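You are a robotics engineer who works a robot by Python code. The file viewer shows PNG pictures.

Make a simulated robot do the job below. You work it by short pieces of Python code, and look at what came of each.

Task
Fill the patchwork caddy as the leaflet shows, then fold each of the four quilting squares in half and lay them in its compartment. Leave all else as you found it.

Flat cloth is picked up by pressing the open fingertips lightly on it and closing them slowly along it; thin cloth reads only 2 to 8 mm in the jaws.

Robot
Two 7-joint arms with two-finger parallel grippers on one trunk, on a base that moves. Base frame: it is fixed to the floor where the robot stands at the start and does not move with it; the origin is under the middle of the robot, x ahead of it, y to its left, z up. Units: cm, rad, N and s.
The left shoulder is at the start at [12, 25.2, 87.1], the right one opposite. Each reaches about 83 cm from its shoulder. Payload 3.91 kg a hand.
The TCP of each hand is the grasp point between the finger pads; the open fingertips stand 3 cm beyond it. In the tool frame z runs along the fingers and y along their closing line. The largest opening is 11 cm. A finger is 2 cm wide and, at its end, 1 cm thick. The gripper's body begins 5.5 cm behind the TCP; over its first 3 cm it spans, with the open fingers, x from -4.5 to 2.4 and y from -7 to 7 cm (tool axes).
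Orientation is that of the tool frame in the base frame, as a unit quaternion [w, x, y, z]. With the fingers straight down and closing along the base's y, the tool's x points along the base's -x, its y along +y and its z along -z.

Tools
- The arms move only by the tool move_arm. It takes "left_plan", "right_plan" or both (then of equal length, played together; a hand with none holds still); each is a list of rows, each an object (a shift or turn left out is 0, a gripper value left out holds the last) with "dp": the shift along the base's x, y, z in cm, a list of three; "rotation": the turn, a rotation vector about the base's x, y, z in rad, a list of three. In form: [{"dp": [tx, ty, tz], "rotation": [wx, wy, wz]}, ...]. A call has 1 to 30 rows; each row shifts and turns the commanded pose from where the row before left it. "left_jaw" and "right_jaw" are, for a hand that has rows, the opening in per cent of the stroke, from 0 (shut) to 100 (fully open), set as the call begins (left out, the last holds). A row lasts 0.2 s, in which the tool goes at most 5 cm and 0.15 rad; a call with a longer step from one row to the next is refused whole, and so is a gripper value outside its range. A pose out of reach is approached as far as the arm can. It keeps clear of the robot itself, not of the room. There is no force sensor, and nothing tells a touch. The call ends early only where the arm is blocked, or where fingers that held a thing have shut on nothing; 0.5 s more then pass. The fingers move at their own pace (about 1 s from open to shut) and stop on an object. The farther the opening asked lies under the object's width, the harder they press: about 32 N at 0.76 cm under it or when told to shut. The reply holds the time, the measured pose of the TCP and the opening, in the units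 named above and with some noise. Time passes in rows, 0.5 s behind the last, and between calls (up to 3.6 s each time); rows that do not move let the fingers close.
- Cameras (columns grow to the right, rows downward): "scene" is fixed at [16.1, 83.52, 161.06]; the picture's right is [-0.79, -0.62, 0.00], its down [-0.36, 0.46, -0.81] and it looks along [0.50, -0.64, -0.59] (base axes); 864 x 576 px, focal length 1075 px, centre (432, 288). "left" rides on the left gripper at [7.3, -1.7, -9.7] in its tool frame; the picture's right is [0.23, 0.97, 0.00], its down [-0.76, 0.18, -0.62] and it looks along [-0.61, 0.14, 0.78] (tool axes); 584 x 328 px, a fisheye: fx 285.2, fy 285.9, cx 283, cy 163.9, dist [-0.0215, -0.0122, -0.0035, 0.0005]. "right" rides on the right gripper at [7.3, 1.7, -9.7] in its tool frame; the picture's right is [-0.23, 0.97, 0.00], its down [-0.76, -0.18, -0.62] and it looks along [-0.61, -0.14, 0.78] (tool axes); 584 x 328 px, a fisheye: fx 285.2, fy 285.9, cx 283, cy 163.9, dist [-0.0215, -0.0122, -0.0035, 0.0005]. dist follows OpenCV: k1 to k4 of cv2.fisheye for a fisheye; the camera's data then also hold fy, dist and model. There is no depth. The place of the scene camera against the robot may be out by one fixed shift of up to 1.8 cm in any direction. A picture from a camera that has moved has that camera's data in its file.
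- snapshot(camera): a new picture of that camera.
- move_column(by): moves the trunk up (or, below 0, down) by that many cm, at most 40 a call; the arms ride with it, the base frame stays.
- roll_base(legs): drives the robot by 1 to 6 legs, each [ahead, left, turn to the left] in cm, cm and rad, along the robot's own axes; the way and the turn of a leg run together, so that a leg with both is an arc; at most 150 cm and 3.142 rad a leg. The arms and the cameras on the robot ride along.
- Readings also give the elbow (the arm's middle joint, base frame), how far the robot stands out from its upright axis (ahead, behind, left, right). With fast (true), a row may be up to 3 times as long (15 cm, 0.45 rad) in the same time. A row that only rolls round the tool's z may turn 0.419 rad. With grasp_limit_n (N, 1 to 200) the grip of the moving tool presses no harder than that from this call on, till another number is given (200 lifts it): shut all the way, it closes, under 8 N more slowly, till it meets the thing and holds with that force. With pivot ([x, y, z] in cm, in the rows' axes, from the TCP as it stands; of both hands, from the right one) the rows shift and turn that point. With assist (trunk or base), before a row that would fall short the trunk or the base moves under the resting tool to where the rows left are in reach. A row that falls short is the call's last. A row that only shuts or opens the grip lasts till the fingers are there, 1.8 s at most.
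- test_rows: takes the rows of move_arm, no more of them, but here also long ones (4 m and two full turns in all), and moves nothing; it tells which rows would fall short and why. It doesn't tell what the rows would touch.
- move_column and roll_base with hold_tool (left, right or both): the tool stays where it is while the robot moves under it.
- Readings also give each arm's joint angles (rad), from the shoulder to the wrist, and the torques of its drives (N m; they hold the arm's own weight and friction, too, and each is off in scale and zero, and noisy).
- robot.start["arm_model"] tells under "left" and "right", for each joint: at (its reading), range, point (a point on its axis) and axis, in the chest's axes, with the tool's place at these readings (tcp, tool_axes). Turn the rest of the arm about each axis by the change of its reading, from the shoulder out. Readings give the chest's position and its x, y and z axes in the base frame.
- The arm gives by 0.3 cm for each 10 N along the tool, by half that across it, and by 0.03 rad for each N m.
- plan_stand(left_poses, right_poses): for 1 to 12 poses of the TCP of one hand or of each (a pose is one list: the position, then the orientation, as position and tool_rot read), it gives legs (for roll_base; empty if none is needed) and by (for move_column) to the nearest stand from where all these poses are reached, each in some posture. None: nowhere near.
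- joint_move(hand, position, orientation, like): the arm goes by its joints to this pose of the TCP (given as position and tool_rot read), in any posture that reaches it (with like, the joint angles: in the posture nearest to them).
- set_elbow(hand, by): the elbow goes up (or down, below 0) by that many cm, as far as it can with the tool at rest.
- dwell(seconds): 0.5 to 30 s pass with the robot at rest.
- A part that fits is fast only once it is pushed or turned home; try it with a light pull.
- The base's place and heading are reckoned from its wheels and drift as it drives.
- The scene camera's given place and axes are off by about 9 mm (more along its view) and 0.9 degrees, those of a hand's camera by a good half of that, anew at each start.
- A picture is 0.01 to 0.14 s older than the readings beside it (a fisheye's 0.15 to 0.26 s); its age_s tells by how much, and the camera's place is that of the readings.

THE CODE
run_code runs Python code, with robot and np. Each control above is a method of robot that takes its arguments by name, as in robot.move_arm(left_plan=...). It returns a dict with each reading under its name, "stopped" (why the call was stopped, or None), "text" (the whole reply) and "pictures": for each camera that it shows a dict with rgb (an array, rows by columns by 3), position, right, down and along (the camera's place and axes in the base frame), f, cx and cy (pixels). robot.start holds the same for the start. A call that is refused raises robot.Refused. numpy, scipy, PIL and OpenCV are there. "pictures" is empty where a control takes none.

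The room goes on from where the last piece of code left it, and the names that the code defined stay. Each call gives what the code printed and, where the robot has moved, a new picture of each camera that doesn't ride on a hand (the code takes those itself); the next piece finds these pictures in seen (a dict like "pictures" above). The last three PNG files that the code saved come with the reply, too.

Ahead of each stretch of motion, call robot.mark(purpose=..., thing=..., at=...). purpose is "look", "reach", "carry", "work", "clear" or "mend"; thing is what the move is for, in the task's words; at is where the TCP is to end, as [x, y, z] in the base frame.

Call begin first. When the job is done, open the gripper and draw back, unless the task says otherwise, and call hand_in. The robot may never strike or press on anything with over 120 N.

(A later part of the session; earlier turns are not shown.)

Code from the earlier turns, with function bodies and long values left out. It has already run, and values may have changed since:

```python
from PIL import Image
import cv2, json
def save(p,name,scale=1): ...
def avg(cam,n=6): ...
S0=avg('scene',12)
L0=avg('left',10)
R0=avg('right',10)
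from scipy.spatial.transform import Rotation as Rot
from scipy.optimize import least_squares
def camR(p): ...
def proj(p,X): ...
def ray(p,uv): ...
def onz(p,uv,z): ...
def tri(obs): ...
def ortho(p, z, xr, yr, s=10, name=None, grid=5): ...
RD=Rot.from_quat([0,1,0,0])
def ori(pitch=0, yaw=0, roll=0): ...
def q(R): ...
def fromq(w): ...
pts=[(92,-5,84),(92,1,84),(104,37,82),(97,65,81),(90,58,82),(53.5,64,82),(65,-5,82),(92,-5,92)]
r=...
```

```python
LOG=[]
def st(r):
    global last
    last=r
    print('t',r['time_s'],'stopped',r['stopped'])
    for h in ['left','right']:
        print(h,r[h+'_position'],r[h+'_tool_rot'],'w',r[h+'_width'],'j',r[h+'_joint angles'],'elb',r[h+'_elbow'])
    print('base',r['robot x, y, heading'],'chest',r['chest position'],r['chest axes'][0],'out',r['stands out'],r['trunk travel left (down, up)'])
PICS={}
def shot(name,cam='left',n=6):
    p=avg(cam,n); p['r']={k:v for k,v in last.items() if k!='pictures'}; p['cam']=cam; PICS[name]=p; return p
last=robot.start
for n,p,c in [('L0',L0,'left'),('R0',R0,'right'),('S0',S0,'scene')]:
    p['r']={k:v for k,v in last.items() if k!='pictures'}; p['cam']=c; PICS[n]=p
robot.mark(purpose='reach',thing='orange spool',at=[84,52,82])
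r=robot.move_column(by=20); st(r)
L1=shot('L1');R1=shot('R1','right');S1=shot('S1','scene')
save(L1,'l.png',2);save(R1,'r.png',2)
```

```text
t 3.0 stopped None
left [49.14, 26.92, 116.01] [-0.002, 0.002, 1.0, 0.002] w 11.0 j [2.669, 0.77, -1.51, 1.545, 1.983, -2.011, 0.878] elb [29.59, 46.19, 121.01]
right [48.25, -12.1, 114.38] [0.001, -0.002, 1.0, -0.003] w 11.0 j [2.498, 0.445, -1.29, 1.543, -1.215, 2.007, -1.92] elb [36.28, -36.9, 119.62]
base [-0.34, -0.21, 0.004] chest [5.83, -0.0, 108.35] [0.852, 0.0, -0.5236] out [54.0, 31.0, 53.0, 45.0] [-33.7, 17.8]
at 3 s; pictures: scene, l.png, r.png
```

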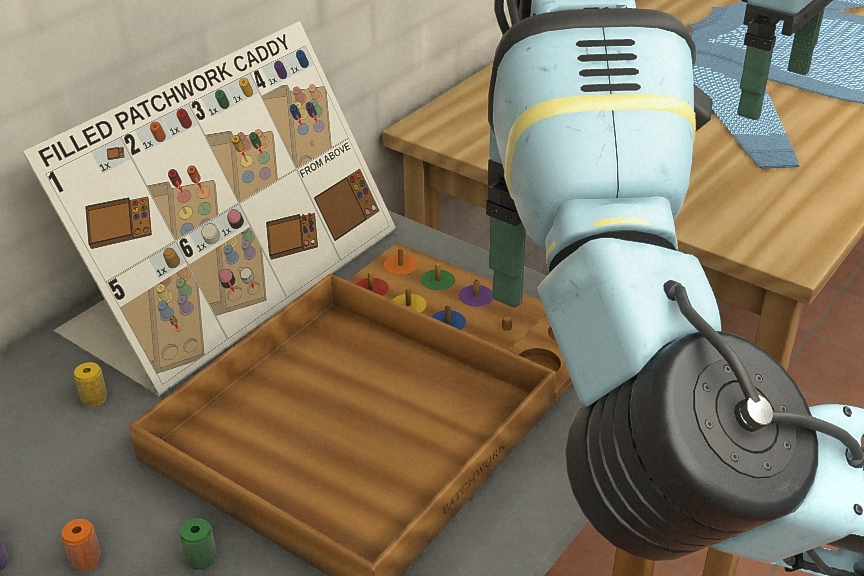

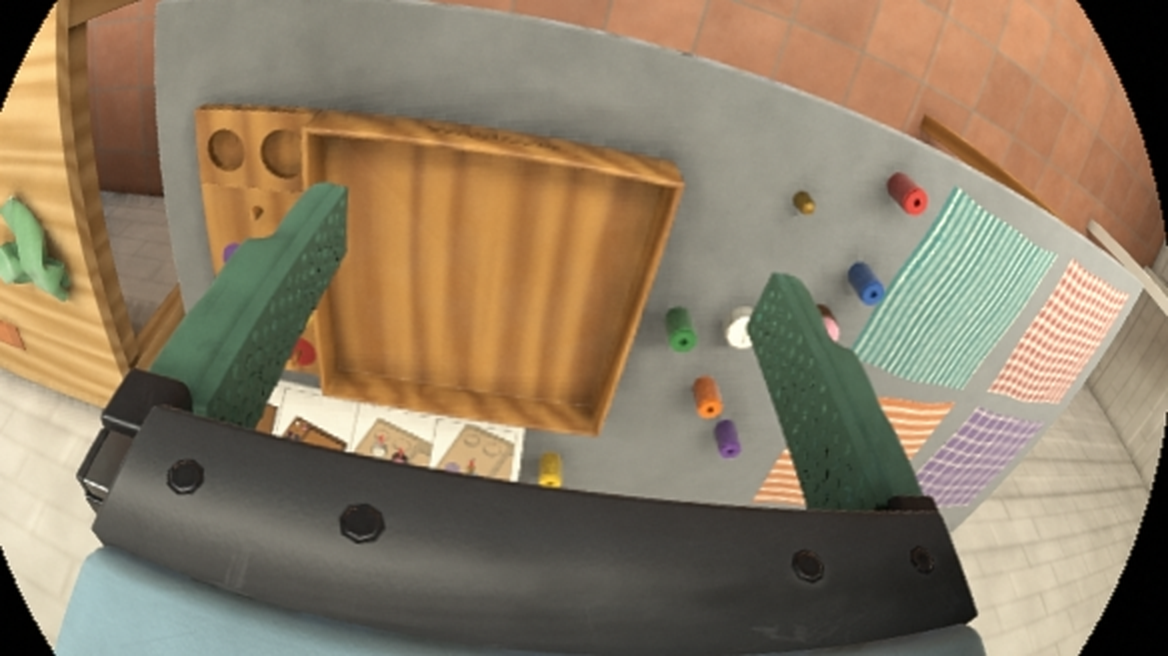

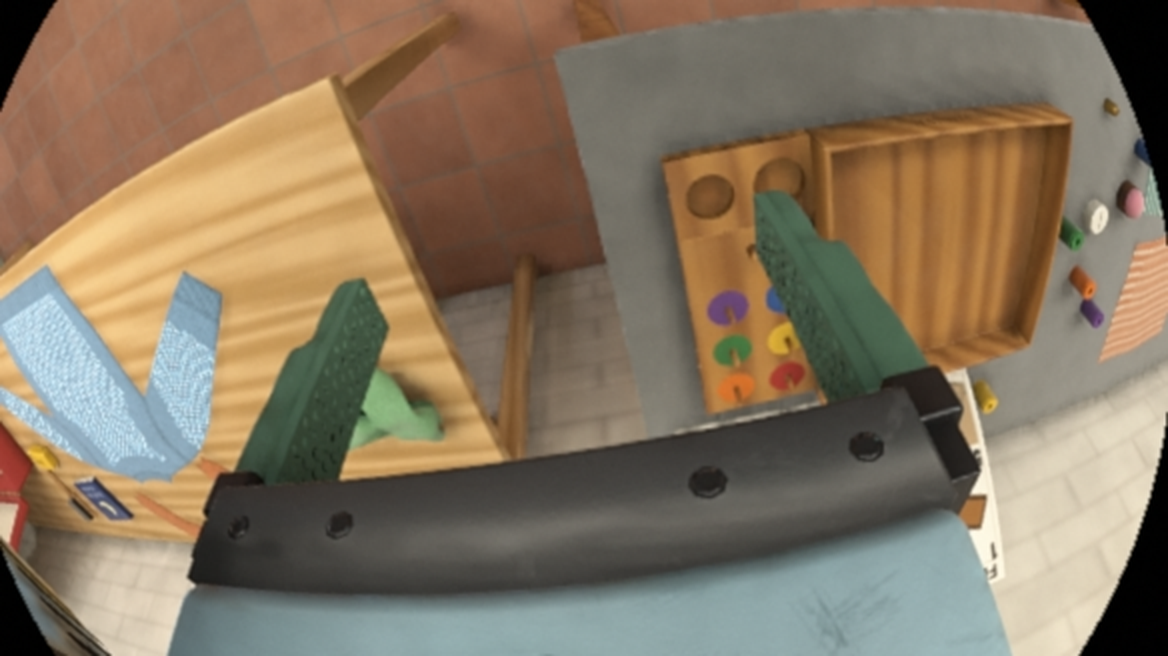

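```python
def crop(p,u0,v0,u1,v1,s=6,name=None,step=10,pts=None,polys=None,gain=1.0):
    a=p['rgb'] if isinstance(p,dict) else p
    M=np.float32([[s,0,-u0*s],[0,s,-v0*s]])
    im=cv2.warpAffine(a,M,(int((u1-u0)*s),int((v1-v0)*s)),flags=cv2.INTER_CUBIC)
    if gain!=1: im=np.clip(im.astype(float)*gain,0,255).astype(np.uint8)
    if step:
        for u in range(int(np.ceil(u0/step)*step),int(u1),step):
            c=int((u-u0)*s); cv2.line(im,(c,0),(c,8),(255,255,0),1); cv2.putText(im,str(u),(c+1,20),0,.4,(255,255,0),1)
            for v in range(int(np.ceil(v0/step)*step),int(v1),step):
                cv2.circle(im,(c,int((v-v0)*s)),1,(0,255,255),-1)
        for v in range(int(np.ceil(v0/step)*step),int(v1),step):
            c=int((v-v0)*s); cv2.line(im,(0,c),(8,c),(255,255,0),1); cv2.putText(im,str(v),(10,c+4),0,.4,(255,255,0),1)
    if pts is not None:
        for u,v in np.reshape(pts,(-1,2)): cv2.drawMarker(im,(int(round((u-u0)*s)),int(round((v-v0)*s))),(255,0,255),cv2.MARKER_CROSS,9,1)
    if polys is not None:
        for pl in polys:
            pl=(np.asarray(pl)-[u0,v0])*s
            cv2.polylines(im,[np.round(pl*16).astype(np.int32)],False,(0,255,255),1,cv2.LINE_AA,4)
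    if name: Image.fromarray(im).save(name)
    return im
crop(L1,260,60,470,260,6,'a.png')
crop(R1,320,40,584,220,6,'b.png')
crop(S1,320,230,590,420,6,'c.png')
```

```text
at 3 s; pictures: a.png, b.png, c.png
```

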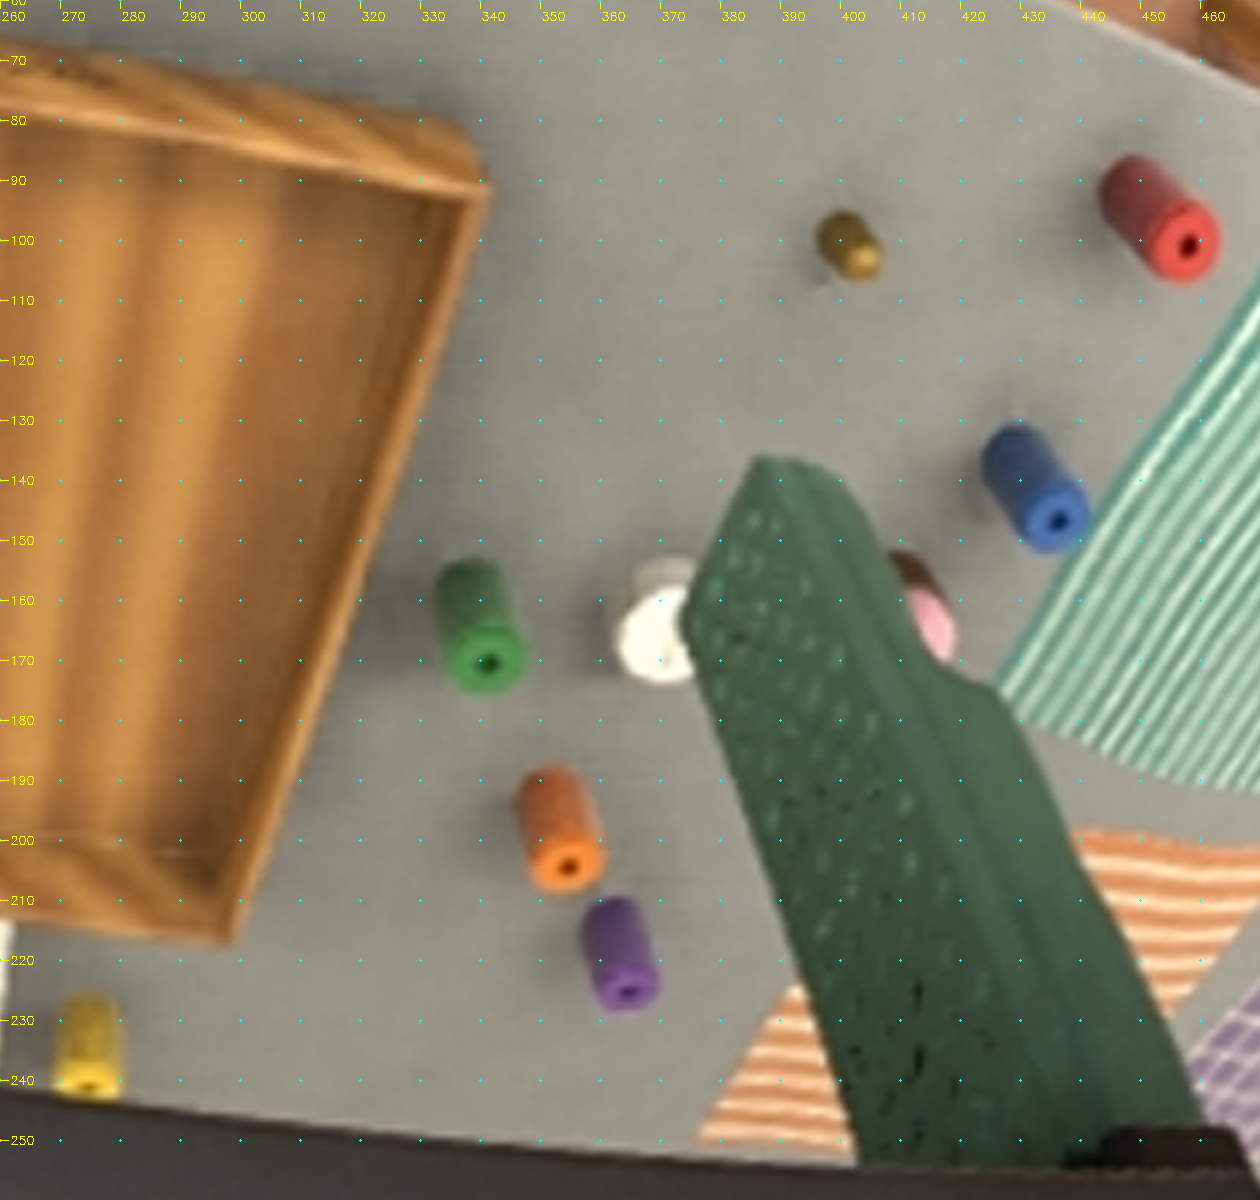

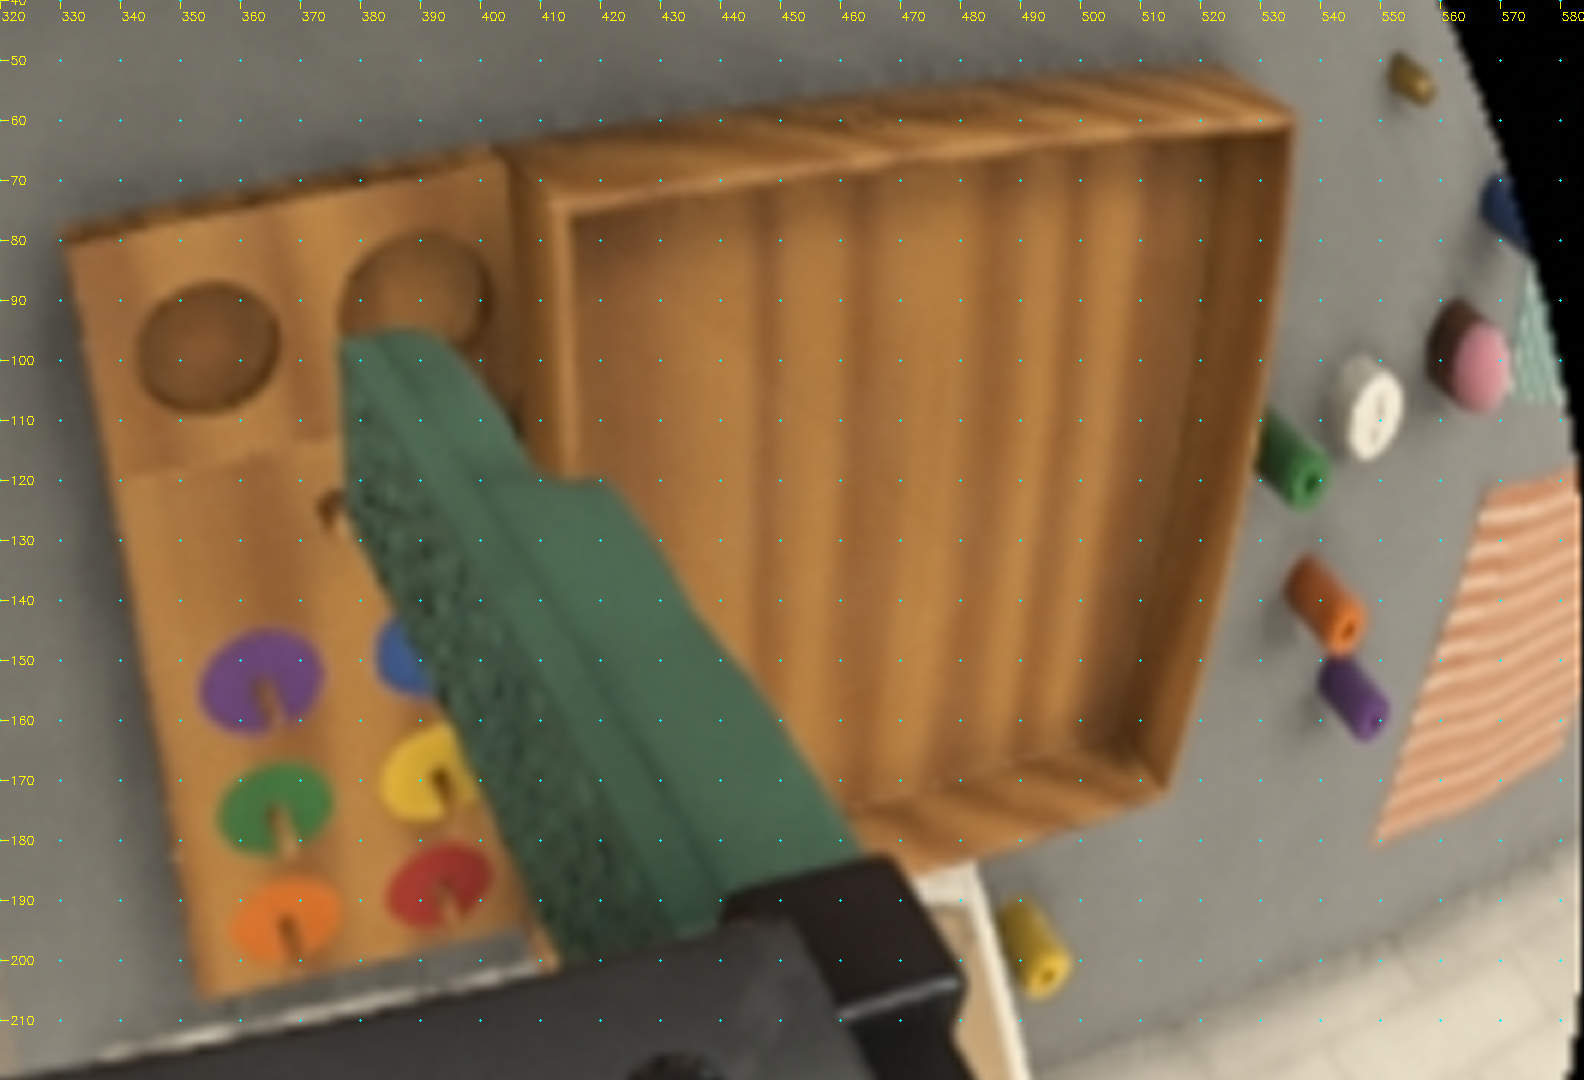

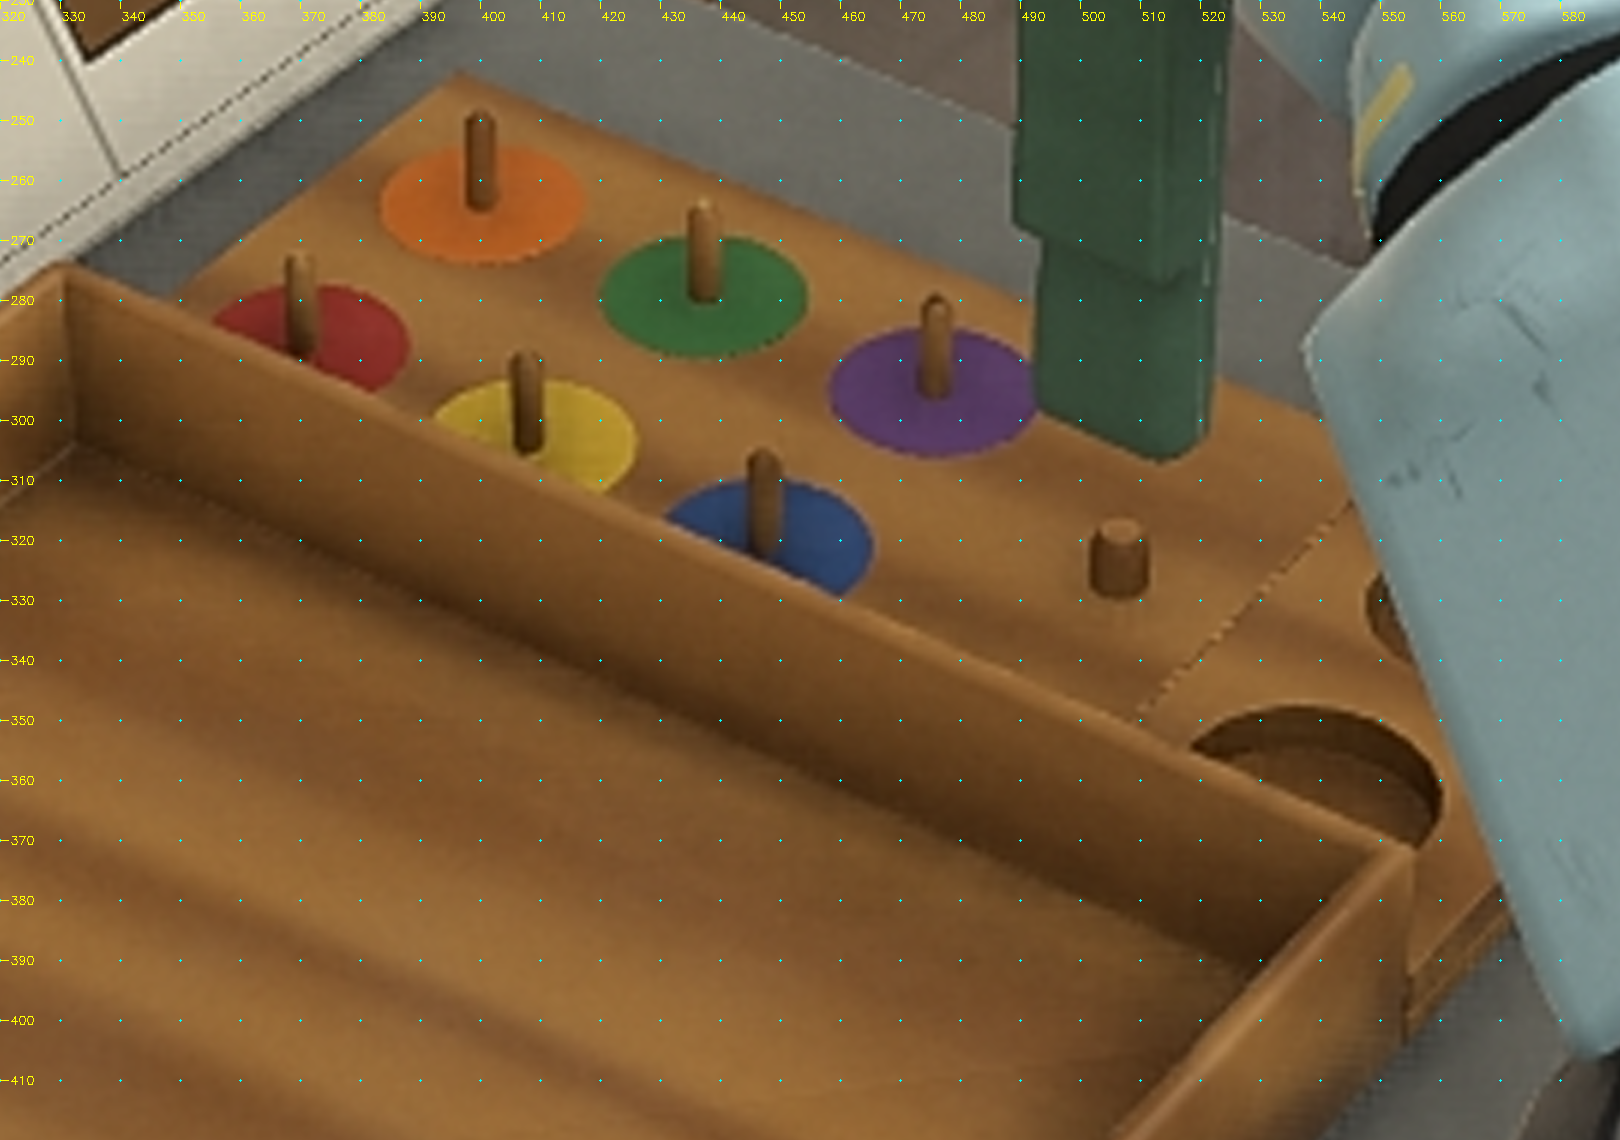

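```python
a=crop(L1,70,40,200,210,6);b=crop(L0,0,20,130,190,6);Image.fromarray(np.hstack([a,b])).save('a.png')
a=crop(R0,260,45,400,215,5);b=crop(R0,440,80,584,250,5);Image.fromarray(np.hstack([a,b])).save('b.png')
a=crop(S1,50,350,230,576,5);b=crop(S1,330,350,450,576,5);Image.fromarray(np.hstack([a,b])).save('c.png')
```

```text
at 3 s; pictures: a.png, b.png, c.png
```

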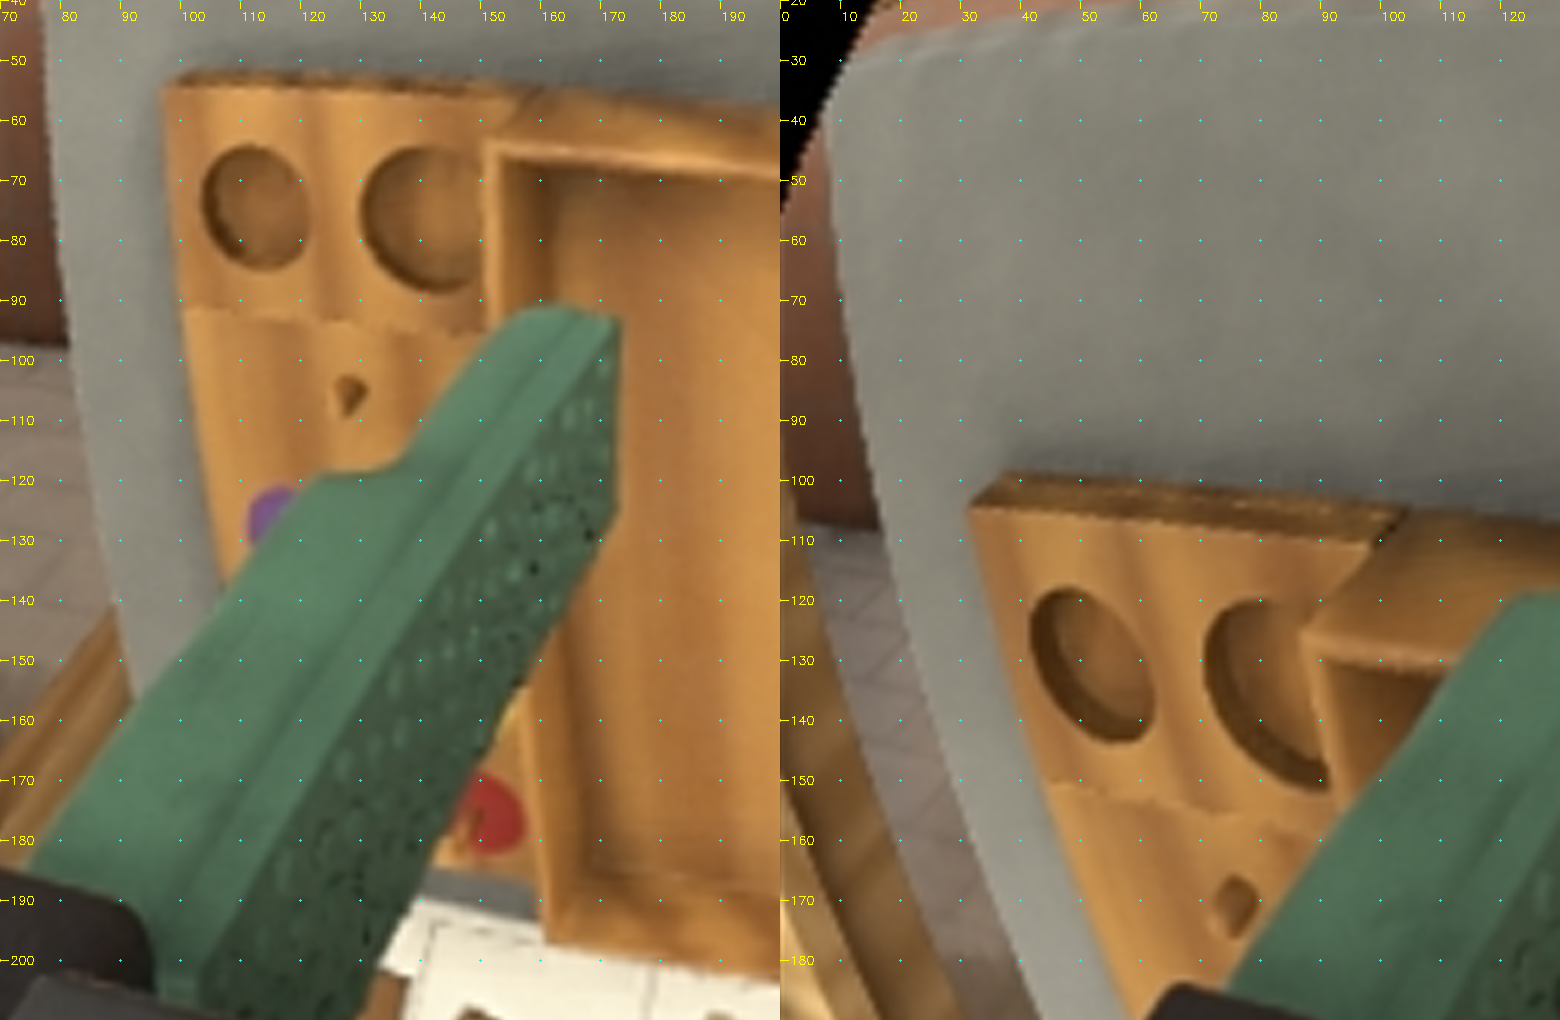

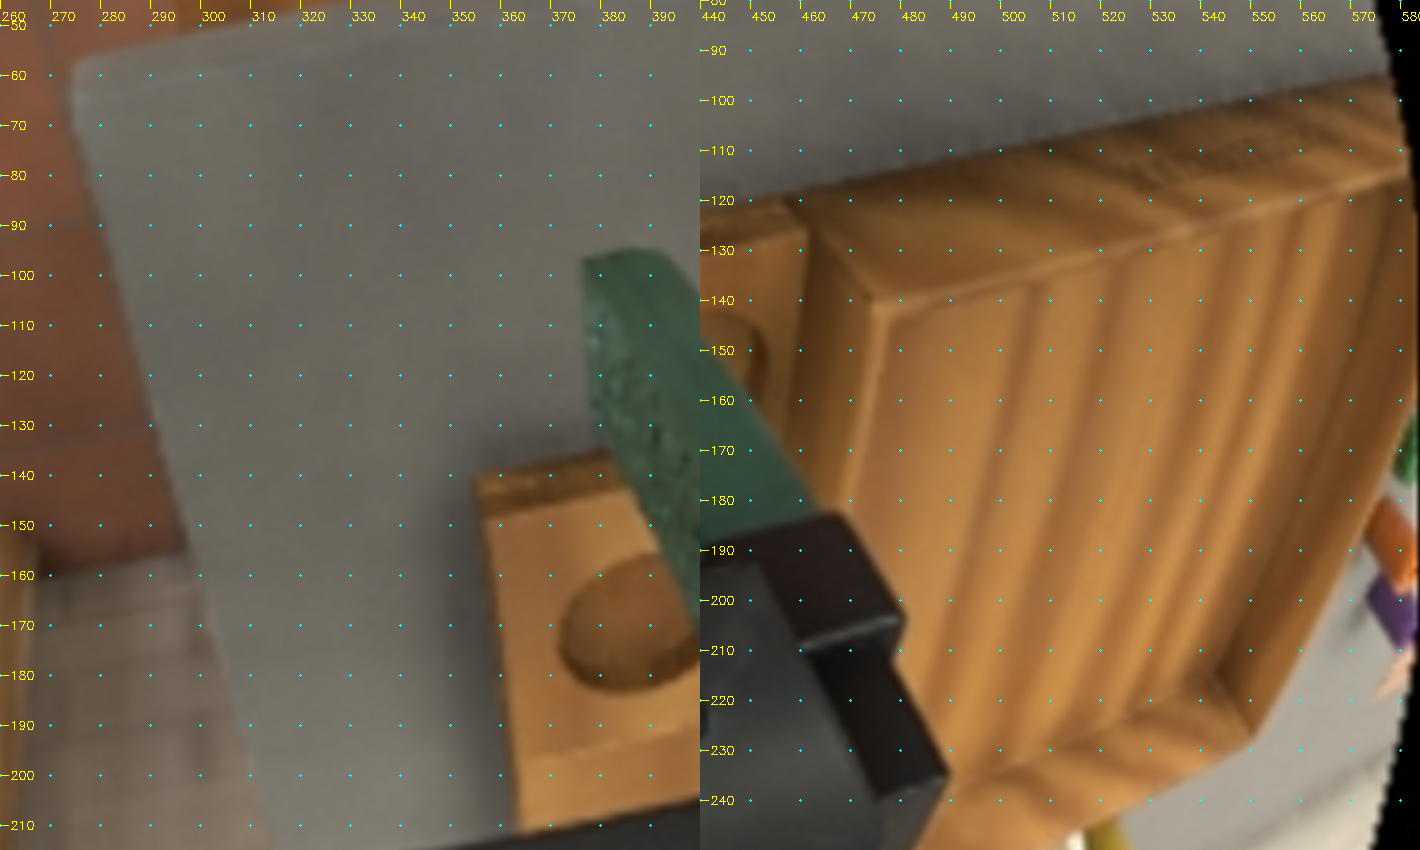

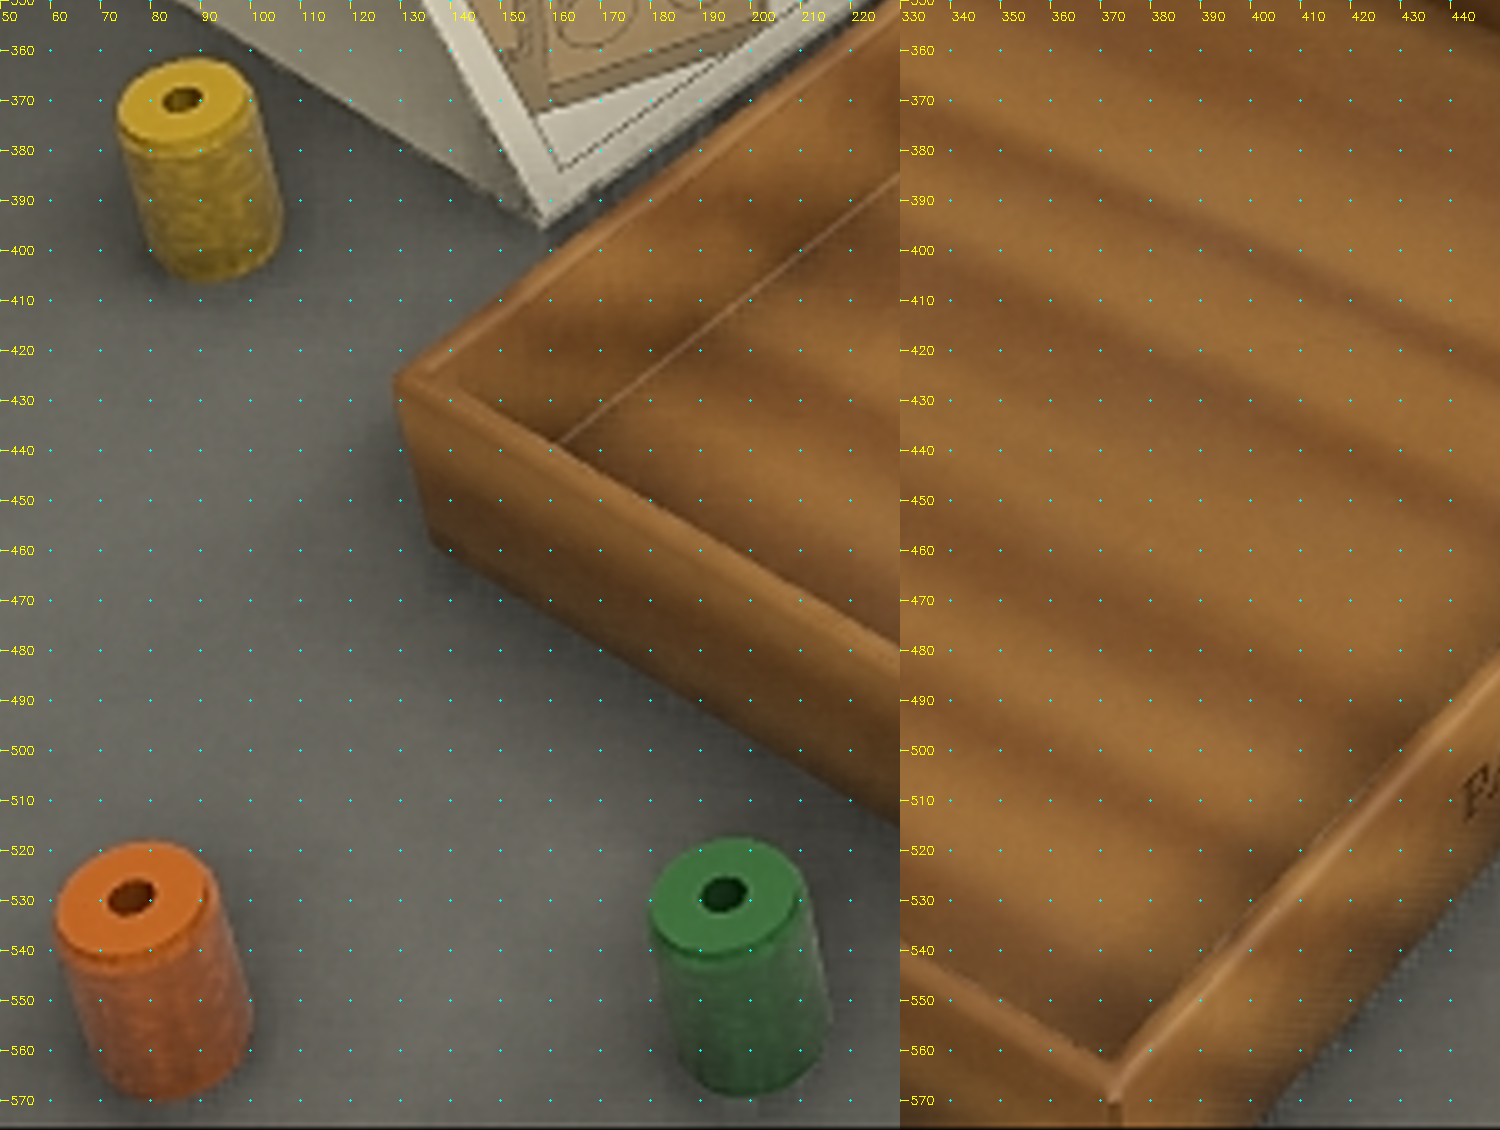

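```python
OB={
'S1':dict(FL=(128.3,425.3),FLb=(136.5,458.5),NL=(373.3,571),NR=(555.5,372),FR=(330,273.3),BFR=(396,241.5),
  h_orange=(76.2,529.6),h_green=(194.7,528.6),h_yellow=(86.4,369.8),d_orange=(400.3,264),d_green=(437.3,279.2),d_purple=(475.8,295.3),d_red=(370.5,287.4),d_yellow=(408,303.7),d_blue=(447.3,320.6),post=(506.6,318.6),NRb=(554.6,403)),
'L1':dict(NL=(341.8,91),FL=(298.6,217.6),NR=(150.2,63.3),FR=(160.8,197),BNR=(96.8,54.6),pw=(112.6,74.6),h_orange=(354.8,204.3),h_green=(341.6,170.6),h_purple=(364.6,225.3),h_yellow=(274.6,241.3),h_red=(458,100.8),h_blue=(436.5,146.8),thim=(404.2,103.2),NLb=(336,80.3)),
'L0':dict(NL=(372.9,169.8),NR=(86.7,125.2),BNR=(31.4,104.3),pw=(51.8,130.6),h_red=(516,166.4),h_blue=(479.4,218.6),thim=(450.8,171.8),NLb=(363.2,142.3),BNRb=(37,98.3),NRb=(104.8,104.6)),
'R1':dict(NL=(536,58.3),FL=(514.5,172.8),NR=(412,73),BNR=(331,80.8),BFR=(353.6,206.3),pw=(354.6,98),h_orange=(544.6,144.8),h_green=(538.6,120.3),h_purple=(548.4,160),h_yellow=(494.6,202.6),d_purple=(363.6,153.6),d_green=(365.8,174.8),d_orange=(367.4,193.2),d_red=(393.2,187.4),thim=(557.5,55.3),NLb=(523,50.6)),
'R0':dict(FL=(551,227.6),NR=(474,140.3),BNR=(357,148.4),BNRb=(354.8,140),NRb=(457,119.4)),
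}
def corr(p,c):
    # c: rotvec (cam frame, rad), shift (cam frame)
    p=dict(p); M=camR(p); p['position']=p['position']+c[3:6]@M
    M2=Rot.from_rotvec(c[:3]).as_matrix()@M
    p['right'],p['down'],p['along']=M2; return p
names=sorted({k for o in OB.values() for k in o})
def initpt(n):
    o=[(PICS[v],OB[v][n]) for v in OB if n in OB[v]]
    return tri(o)[0] if len(o)>1 else onz(o[0][0],np.array(o[0][1]),79.)
X0=np.array([initpt(n) for n in names])
groups=[['FL','NL','NR','FR'],['FLb','NLb','NRb','BNRb'],['BNR','BFR','pw']+[n for n in names if n[:2]=='d_'],[n for n in names if n[:2]=='h_']]
vert=[('FL','FLb'),('NL','NLb'),('NR','NRb'),('BNR','BNRb')]
views=list(OB)
def unpack(x):
    C=dict(scene=x[0:6],left=x[6:12],right=x[12:18]); V={v:x[18+6*i:24+6*i] for i,v in enumerate(views)}
    P=dict(zip(names,x[18+6*len(views):].reshape(-1,3))); return C,V,P
def res(x):
    C,V,P=unpack(x); r=[]
    for v in OB:
        p=corr(PICS[v],C[PICS[v]['cam']]+V[v])
        for n,uv in OB[v].items(): r+=list((proj(p,P[n])-uv)/0.6)
        r+=list(V[v][:3]/(0.004 if v[0]!='S' else 1e-5))+list(V[v][3:]/(0.15 if v[0]!='S' else 1e-3))
    r+=list(C['scene'][:3]/0.015)+list(C['scene'][3:]/1.3)
    for c in ['left','right']: r+=list(C[c][:3]/0.008)+list(C[c][3:]/0.35)
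    for g in groups:
        z=np.array([P[n][2] for n in g]); r+=list((z-z.mean())/0.03)
    for a,b in vert: r+=list((P[a][:2]-P[b][:2])/0.05)
    r.append((P['post'][2]-P['pw'][2]-1.4)/0.3)
    r.append(np.dot(P['FL']-P['NL'],P['NR']-P['NL'])/30/0.05); r+=list((P['FL']+P['NR']-P['NL']-P['FR'])[:2]/0.05)
    return np.array(r)
sol=least_squares(res,np.r_[np.zeros(18+6*len(views)),X0.ravel()],loss='soft_l1')
C,V,P=unpack(sol.x)
print(sol.cost)
for k in C: print(k,np.degrees(C[k][:3]),C[k][3:])
for k in V: print(k,np.degrees(V[k][:3]),V[k][3:])
for n in names: print(n,P[n],[ (v,np.round(proj(corr(PICS[v],C[PICS[v]['cam']]+V[v]),P[n])-OB[v][n],1).tolist()) for v in OB if n in OB[v]])
```

```text
16.32267645324896
scene [ 1.22  0.04 -0.61] [-0.23  0.88  0.55]
left [ 0.16 -0.09  0.36] [ 0.1  -0.12  0.36]
right [-0.24 -0.2  -0.38] [-0.14  0.22 -0.45]
S1 [ 0.  0. -0.] [-0.  0.  0.]
L1 [-0.02 -0.03 -0.01] [ 0.03 -0.01  0.04]
L0 [0.06 0.01 0.09] [-0.01 -0.01  0.01]
R1 [-0.06 -0.07 -0.06] [-0.05  0.02 -0.02]
R0 [ 0.01  0.02 -0.02] [ 0.03  0.02 -0.03]
BFR [92.03 -5.13 79.51] [('S1', [-0.0, 0.1]), ('R1', [-0.1, 0.1])]
BNR [60.06 -6.52 79.51] [('L1', [-0.0, -0.1]), ('L0', [-0.4, -0.2]), ('R1', [0.1, 0.1]), ('R0', [0.3, -0.1])]
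BNRb [60.04 -6.51 77.94] [('L0', [0.2, 0.2]), ('R0', [-0.2, 0.2])]
FL [89.94 40.54 82.63] [('S1', [0.1, 0.7]), ('L1', [0.2, 0.1]), ('R1', [-0.1, -0.4]), ('R0', [-0.2, 0.1])]
FLb [89.93 40.55 77.94] [('S1', [-0.1, -0.3])]
FR [91.29  8.33 82.61] [('S1', [0.0, -0.4]), ('L1', [0.3, 0.1])]
NL [58.21 39.21 82.62] [('S1', [-0.1, -0.4]), ('L1', [-0.4, 0.0]), ('L0', [-0.1, -2.0]), ('R1', [0.2, 0.2])]
NLb [58.2  39.18 77.94] [('L1', [0.6, 0.0]), ('L0', [0.0, 0.6]), ('R1', [0.2, -0.2])]
NR [59.57  7.   82.61] [('S1', [0.9, -0.1]), ('L1', [0.2, -0.3]), ('L0', [-0.2, -0.2]), ('R1', [-0.4, 0.4]), ('R0', [0.7, 0.3])]
NRb [59.56  6.98 77.96] [('S1', [-0.5, 0.4]), ('L0', [0.3, 0.3]), ('R0', [-0.6, -0.5])]
d_blue [76.63  4.01 79.51] [('S1', [-0.0, -0.0])]
d_green [82.64 -1.84 79.51] [('S1', [-0.0, -0.0]), ('R1', [-0.0, -0.1])]
d_orange [88.42 -1.6  79.51] [('S1', [0.0, -0.2]), ('R1', [0.2, -0.1])]
d_purple [76.83 -2.06 79.51] [('S1', [-0.0, 0.0]), ('R1', [-0.0, 0.0])]
d_red [88.2   4.57 79.51] [('S1', [-0.1, 0.2]), ('R1', [-0.3, 0.0])]
d_yellow [82.43  4.28 79.51] [('S1', [-0.0, -0.0])]
h_blue [64.1  63.42 82.05] [('L1', [-0.1, -0.1]), ('L0', [0.1, 0.1])]
h_green [74.81 45.33 82.06] [('S1', [-0.0, 0.2]), ('L1', [-0.3, 0.0]), ('R1', [-0.2, 0.1])]
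h_orange [83.53 52.1  82.05] [('S1', [0.0, 0.0]), ('L1', [0.0, 0.0]), ('R1', [0.1, 0.2])]
h_purple [90.15 57.74 82.05] [('L1', [-0.1, -0.2]), ('R1', [0.4, 0.3])]
h_red [53.07 62.59 82.05] [('L1', [0.0, -0.1]), ('L0', [-0.0, 0.1])]
h_yellow [101.11  37.3   82.05] [('S1', [0.0, -0.1]), ('L1', [0.2, 0.0]), ('R1', [-0.0, -0.1])]
post [70.26  0.89 80.91] [('S1', [-0.0, -0.0])]
pw [64.05 -2.8  79.51] [('L1', [-0.3, 0.1]), ('L0', [0.1, 0.2]), ('R1', [0.1, -0.3])]
thim [58.25 52.87 79.68] [('L1', [-0.2, 0.5]), ('L0', [-0.0, -0.1]), ('R1', [0.3, -0.4])]
at 3 s; pictures: none, as the robot has not moved
```

```python
P0={k:v.copy() for k,v in P.items()}; C0={k:v.copy() for k,v in C.items()}
Sc=corr(S1,C0['scene']); L1c=corr(L1,C0['left']); R1c=corr(R1,C0['right']); L0c=corr(L0,C0['left'])
def wid(p,a,b,z): return np.linalg.norm(onz(p,np.array(a,float),z)-onz(p,np.array(b,float),z))
print('spool',wid(Sc,(180,532),(211,527),82.05),'hole',wid(Sc,(190,529.4),(199.4,527.8),82.05),'disc',wid(Sc,(420,279.2),(454.6,279.2),79.5),'peg',wid(Sc,(473.1,290),(478.6,290),80.3),'post',wid(Sc,(501.6,326),(511.6,326),79.6))
def zon(p,xy,uv):
    f=lambda z: proj(p,[xy[0],xy[1],z[0]])-uv
    return least_squares(f,[80.]).x[0]
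print('peg top',zon(Sc,P0['d_purple'],(476,279.6)),zon(Sc,P0['d_green'],(437.2,263.8)),zon(Sc,P0['d_orange'],(400,249)))
print('white',tri([(L1c,(371.2,165.8)),(R1c,(549.3,108.8))]),'pink top',onz(R1c,np.array([566.3,101]),80.3),onz(L1c,np.array([411,164.]),80.3))
print('pocket w',wid(R1c,(342.8,99),(366.6,97),79.5),'pocket p',wid(R1c,(376.6,93),(402.2,90),79.5),onz(R1c,np.array([389.4,91]),79.5))
AM=robot.start['arm_model']
def fk_chest(h,j):
    m=AM[h]; T=np.eye(4); pts=[];axs=[]
    for i in range(7):
        a=np.array(m['axis'][i]);a=a/np.linalg.norm(a);p=np.array(m['point'][i])
        pts.append(T[:3,:3]@p+T[:3,3]);axs.append(T[:3,:3]@a)
        Rm=Rot.from_rotvec(a*(j[i]-m['at'][i])).as_matrix();D=np.eye(4);D[:3,:3]=Rm;D[:3,3]=p-Rm@p;T=T@D
    return T[:3,:3]@np.array(m['tcp'])+T[:3,3],T[:3,:3]@np.array(m['tool_axes']).T,np.array(pts),np.array(axs)
def chest_of(base,cp=(6.17,0.19,108.35),ang=np.arctan2(.5236,.852)):
    Rz=Rot.from_euler('z',base[2]).as_matrix()
    return np.array([base[0],base[1],0])+Rz@np.array(cp),Rz@Rot.from_euler('y',ang).as_matrix()
def fk(h,j,ch):
    p,Rm,pts,ax=fk_chest(h,j); return ch[0]+ch[1]@p,ch[1]@Rm,ch[0]+pts@ch[1].T,ax@ch[1].T
ch=(np.array(last['chest position']),np.array(last['chest axes']).T)
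print(fk('left',last['left_joint angles'],ch)[:3])
def ik(h,pos,R,ch,j0,it=40):
    rg=np.array(AM[h]['range']);j=np.clip(np.array(j0,float),rg[:,0],rg[:,1]);Rt=R.as_matrix();mid=rg.mean(1);half=(rg[:,1]-rg[:,0])/2
    for k in range(it):
        p,Rm,pts,ax=fk(h,j,ch)
        e=np.r_[(np.array(pos)-p)/30,Rot.from_matrix(Rt@Rm.T).as_rotvec()]
        J=np.vstack([np.cross(ax,p-pts).T/30,ax.T])
        Ji=J.T@np.linalg.inv(J@J.T+1e-4*np.eye(6))
        g=-((j-mid)/half)**7*0.15 if k<it-8 else 0*j
        d=Ji@e+(np.eye(7)-Ji@J)@g; d*=min(1,0.3/np.abs(d).max()) if np.abs(d).max()>0 else 1
        j=np.clip(j+d,rg[:,0],rg[:,1])
    p,Rm,pts,ax=fk(h,j,ch)
    return j,np.linalg.norm(np.array(pos)-p)+30*np.linalg.norm(Rot.from_matrix(Rt@Rm.T).as_rotvec()),np.minimum(j-rg[:,0],rg[:,1]-j),pts
tg=dict(o=(83.5,52.1,83),r=(53,62.6,83),y=(101,37.3,83),p=(90,57.7,83),b=(64,63.4,83),th=(58,53,81),po=(88.4,-1.6,84.5),po_hi=(88.4,-1.6,93),pw=(64,-2.8,82),mid=(75,28,95))
for base in [(30,15,-.524),(33,18,-.4),(37,22,-.3),(35,20,-.45)]:
    ch=chest_of(base); print(base,'sh',ch[0]+ch[1]@np.array([2,25.2,0]))
    for n,t in tg.items():
        j,e,m,pts=ik('left',t,ori(0,-20),ch,last['left_joint angles'])
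        print('  ',n,j,round(e,2),'marg',round(m.min(),2),m.argmin(),'elb',pts[3])
```

```text
spool 2.843138615087887 hole 0.8631114042678418 disc 4.344789566350435 peg 0.6740076971374108 post 1.183016036780684
peg top 81.92074908463769 81.88575115303391 81.82536214880022
white (array([73.47, 52.12, 80.07]), array([0.13, 0.13])) pink top [71.45 60.78 80.3 ] [70.84 61.07 80.3 ]
pocket w 4.37636924829626 pocket p 5.003137141375209 [63.87  3.76 79.5 ]
(array([ 49.11,  26.95, 116.05]), array([[-1.,  0., -0.],
       [ 0.,  1.,  0.],
       [ 0.,  0., -1.]]), array([[  7.53,  18.2 , 107.3 ],
       [  7.53,  25.2 , 107.3 ],
       [ 13.65,  32.15, 111.03],
       [ 29.63,  46.22, 120.97],
       [ 37.09,  41.49, 126.22],
       [ 49.16,  26.91, 135.05],
       [ 49.15,  26.92, 129.56]]))
(30, 15, -0.524) sh [ 49.52  33.04 107.3 ]
   o [ 2.02  1.98 -1.67  2.01  1.52 -1.38  0.22] 0.0 marg 0.5 3 elb [ 56.47  65.72 108.03]
   r [ 1.56  2.57 -1.98  2.42  1.59 -0.82 -0.5 ] 21.88 marg 0.0 1 elb [ 39.85  62.24 120.37]
   y [ 2.05  1.29 -1.63  1.45  1.57 -1.43  0.33] 0.0 marg 0.57 5 elb [ 75.45  54.09 106.21]
   p [ 2.05  1.85 -1.68  1.66  1.58 -1.39 -0.02] 0.0 marg 0.61 5 elb [ 60.42  64.63 107.43]
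   b [ 1.75  2.57 -1.77  2.22  1.61 -1.06 -0.27] 3.39 marg 0.0 1 elb [ 38.44  63.23 116.4 ]
   th [ 1.25  2.57 -1.89  2.51  1.21 -0.54  0.28] 6.69 marg 0.0 1 elb [ 44.39  59.7  126.79]
   po [ 2.13  0.48 -1.69  1.43  1.59 -1.45  1.13] 0.0 marg 0.56 5 elb [ 82.63  28.51 107.08]
   po_hi [ 2.28  0.48 -1.68  1.43  1.72 -1.56  1.12] 0.0 marg 0.45 5 elb [ 82.32  28.66 111.97]
   pw [ 2.13  0.28 -1.78  2.02  1.49 -1.38  1.92] 0.0 marg 0.49 3 elb [ 81.12  22.19 106.96]
   mid [ 2.29  1.46 -1.47  2.47  1.79 -1.72  1.2 ] 0.0 marg 0.04 3 elb [ 71.47  58.2  108.69]
(33, 18, -0.4) sh [ 50.14  38.32 107.3 ]
   o [ 2.    1.78 -1.64  2.12  1.49 -1.4   0.4 ] 0.0 marg 0.39 3 elb [ 59.32  70.45 107.58]
   r [ 1.13  2.57 -1.95  2.51  1.5  -0.37 -0.24] 5.5 marg 0.0 1 elb [ 44.03  63.12 128.85]
   y [ 2.06  1.09 -1.64  1.49  1.55 -1.44  0.46] 0.0 marg 0.56 5 elb [ 77.7   57.16 105.95]
   p [ 2.02  1.7  -1.64  1.8   1.54 -1.4   0.15] 0.0 marg 0.6 5 elb [ 61.99  69.56 107.21]
   b [ 1.85  2.53 -1.74  2.39  1.49 -1.19 -0.09] 0.0 marg 0.04 1 elb [ 35.78  67.81 113.69]
   th [ 1.41  2.55 -1.83  2.51  1.1  -0.8   0.4 ] 20.34 marg 0.0 3 elb [ 39.7   65.49 123.71]
   po [ 2.12  0.19 -1.7   1.25  1.61 -1.45  1.11] 0.0 marg 0.55 5 elb [ 82.05  28.41 106.97]
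   po_hi [ 2.28  0.19 -1.67  1.25  1.74 -1.55  1.1 ] 0.0 marg 0.46 5 elb [ 81.73  28.54 112.1 ]
   pw [ 2.13  0.01 -1.77  1.83  1.53 -1.38  1.87] 0.0 marg 0.41 1 elb [ 79.85  23.03 106.91]
   mid [ 2.35  1.14 -1.56  2.44  1.8  -1.64  1.36] 0.0 marg 0.07 3 elb [ 76.33  58.71 111.17]
(37, 22, -0.3) sh [ 52.03  43.93 107.3 ]
   o [ 2.    1.6  -1.64  2.26  1.45 -1.42  0.61] 0.0 marg 0.26 3 elb [ 63.67  75.25 106.87]
   r [ 1.08  2.57 -1.93  2.51  1.05 -0.39  0.17] 11.94 marg 0.0 1 elb [ 44.42  67.72 129.5 ]
   y [ 2.07  0.91 -1.66  1.56  1.54 -1.45  0.61] 0.0 marg 0.56 5 elb [ 81.01  60.49 105.92]
   p [ 2.02  1.57 -1.63  1.96  1.51 -1.42  0.35] 0.0 marg 0.56 3 elb [ 64.77  74.82 106.81]
   b [ 1.85  2.46 -1.73  2.51  1.39 -1.21  0.1 ] 4.99 marg 0.0 3 elb [ 36.86  73.09 113.34]
   th [ 1.44  2.57 -1.86  2.51  0.95 -0.93  0.49] 35.62 marg 0.0 1 elb [ 38.03  69.76 123.22]
   po [ 2.11 -0.1  -1.68  1.05  1.61 -1.47  1.1 ] 0.0 marg 0.31 1 elb [ 81.58  28.35 106.51]
   po_hi [ 2.27 -0.1  -1.65  1.05  1.74 -1.56  1.09] 0.0 marg 0.31 1 elb [ 81.29  28.44 111.78]
   pw [ 2.08 -0.25 -1.73  1.61  1.52 -1.43  1.82] 0.0 marg 0.15 1 elb [ 78.75  23.94 105.53]
   mid [ 2.37  0.82 -1.58  2.4   1.82 -1.56  1.53] 0.0 marg 0.11 3 elb [ 81.63  58.15 113.49]
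(35, 20, -0.45) sh [ 53.13  39.44 107.3 ]
   o [ 1.99  1.88 -1.65  2.24  1.47 -1.38  0.47] 0.0 marg 0.27 3 elb [ 60.67  71.98 108.02]
   r [ 1.19  2.57 -2.11  2.51  1.36 -0.38 -0.23] 8.76 marg 0.0 1 elb [ 46.53  65.16 127.58]
   y [ 2.06  1.18 -1.64  1.63  1.54 -1.44  0.56] 0.0 marg 0.57 5 elb [ 79.88  59.43 106.08]
   p [ 2.02  1.81 -1.65  1.93  1.53 -1.39  0.22] 0.0 marg 0.59 3 elb [ 62.91  71.39 107.58]
   b [ 1.56  2.57 -1.77  2.47  1.51 -0.9  -0.08] 3.44 marg 0.0 1 elb [ 41.7   67.83 120.71]
   th [ 1.16  2.57 -1.91  2.51  0.83 -0.57  0.61] 24.83 marg 0.0 1 elb [ 47.71  64.82 128.35]
   po [ 2.13  0.22 -1.7   1.32  1.61 -1.45  1.2 ] 0.0 marg 0.56 5 elb [ 84.82  28.84 107.15]
   po_hi [ 2.28  0.22 -1.67  1.32  1.74 -1.54  1.19] 0.0 marg 0.46 5 elb [ 84.49  29.02 112.29]
   pw [ 2.13 -0.01 -1.76  1.82  1.53 -1.38  1.94] 0.0 marg 0.39 1 elb [ 81.57  21.89 106.9 ]
   mid [ 2.36  1.13 -1.54  2.51  1.83 -1.63  1.49] 0.06 marg 0.0 3 elb [ 80.43  58.28 111.39]
at 3 s; pictures: none, as the robot has not moved
```

```python
tg2=dict(r=(53,62.6,83),r_hi=(53,62.6,92),y=(101,37.3,83),y_hi=(101,37.3,90),p=(90,57.7,83),b=(64,63.4,83),th=(58,53,81),th_hi=(58,53,91),po=(88.4,-1.6,84.5),po_hi=(88.4,-1.6,93),pw=(64,-2.8,82),mid=(74,28,92))
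out=[]
for bx in [22,25,28,31]:
  for by in [6,9,12,15]:
    for hd in [-.1,-.25,-.4]:
        base=(bx,by,hd);ch=chest_of(base)
        leg=Rot.from_euler('z',-hd).apply([50-bx,-7-by,0])
        ms={}
        for n,t in tg2.items():
            j,e,m,pts=ik('left',t,ori(0,-10),ch,[2.1,1.2,-1.6,1.8,1.55,-1.4,0.5],25)
            m=m.copy(); m[3]=min(m[3],j[3]-0.4)
            ms[n]=m.min()-e*.1
        w=min(ms,key=ms.get); out.append((ms[w],base,w,leg[:2]))
for o in sorted(out,key=lambda o:-o[0])[:15]: print(o)
print(robot.plan_stand(left_poses=[list(t)+q(ori(0,-10)) for t in tg2.values()])['text'])
```

```text
(np.float64(0.15041452151430404), (28, 6, -0.1), 'y', array([ 23.19, -10.74]))
(np.float64(0.1354592709532932), (25, 6, -0.25), 'r_hi', array([27.44, -6.41]))
(np.float64(0.10922585930975436), (25, 9, -0.25), 'th_hi', array([28.18, -9.32]))
(np.float64(0.08701894242756211), (31, 6, -0.1), 'th_hi', array([ 20.2 , -11.04]))
(np.float64(0.07627385798311455), (28, 9, -0.1), 'th_hi', array([ 23.49, -13.72]))
(np.float64(0.0424802357814441), (28, 6, -0.25), 'r_hi', array([24.53, -7.15]))
(np.float64(0.03477844106834935), (25, 12, -0.25), 'th_hi', array([ 28.92, -12.22]))
(np.float64(0.02642201514771904), (28, 9, -0.25), 'r_hi', array([ 25.27, -10.06]))
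(np.float64(0.0069229746073075065), (28, 12, -0.1), 'th_hi', array([ 23.79, -16.71]))
(np.float64(0.006478043739701609), (31, 9, -0.1), 'th_hi', array([ 20.5 , -14.02]))
(np.float64(-0.02858527936613229), (22, 6, -0.4), 'r_hi', array([30.85, -1.07]))
(np.float64(-0.13404122340290145), (22, 9, -0.4), 'r_hi', array([32.02, -3.83]))
(np.float64(-0.16584681982715122), (22, 15, -0.4), 'r_hi', array([34.36, -9.36]))
(np.float64(-0.17937962762118786), (22, 12, -0.4), 'r_hi', array([33.19, -6.6 ]))
(np.float64(-0.19736417480883042), (22, 12, -0.25), 'y', array([ 31.83, -11.48]))
legs: [[22.5, 22.5, 0.0], [0.0, 0.0, -1.047]]
by: 0.0
at 3 s; pictures: scene
```

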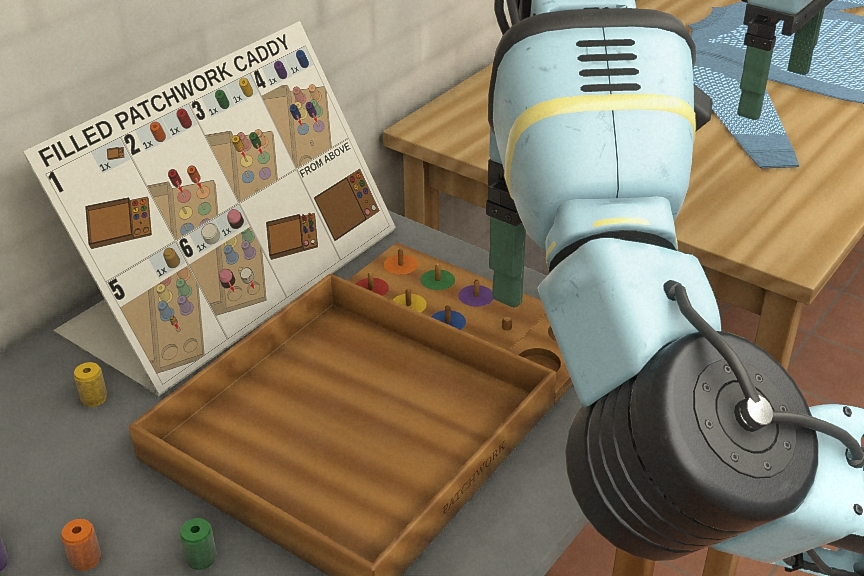

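```python
R0c=corr(R0,C0['right']); S0c=corr(S0,C0['scene'])
a=crop(R0,265,0,355,75,8,gain=1.3); b=crop(S0,600,330,750,576,600/246,step=20,gain=1.3)
Image.fromarray(np.hstack([a[:599],b[:599]])).save('a.png')
print('corner top',tri([(S0c,(719,347)),(R0c,(274.3,65))]))
for uv in [(289,4),(299,2),(294,8)]: print(onz(R0c,np.array(uv,float),0))
print('left leg',[onz(L0c,np.array(uv,float),0) for uv in [(483,73),(481,80)]],[onz(L1c,np.array(uv,float),0) for uv in [(462,59),(461,64)]])
ortho(L1c,77.95,(40,125),(25,140),11,'b.png',10)
```

```text
corner top (array([ 49.53, -13.4 ,  77.51]), array([0., 0.]))
[ 52.72 -10.88   0.  ]
[52.72 -7.26  0.  ]
[54.59 -9.48  0.  ]
left leg [array([ 50.9 , 122.83,   0.  ]), array([ 54.52, 123.59,   0.  ])] [array([ 51.29, 122.75,   0.  ]), array([ 54.07, 123.48,   0.  ])]
at 3 s; pictures: a.png, b.png
```

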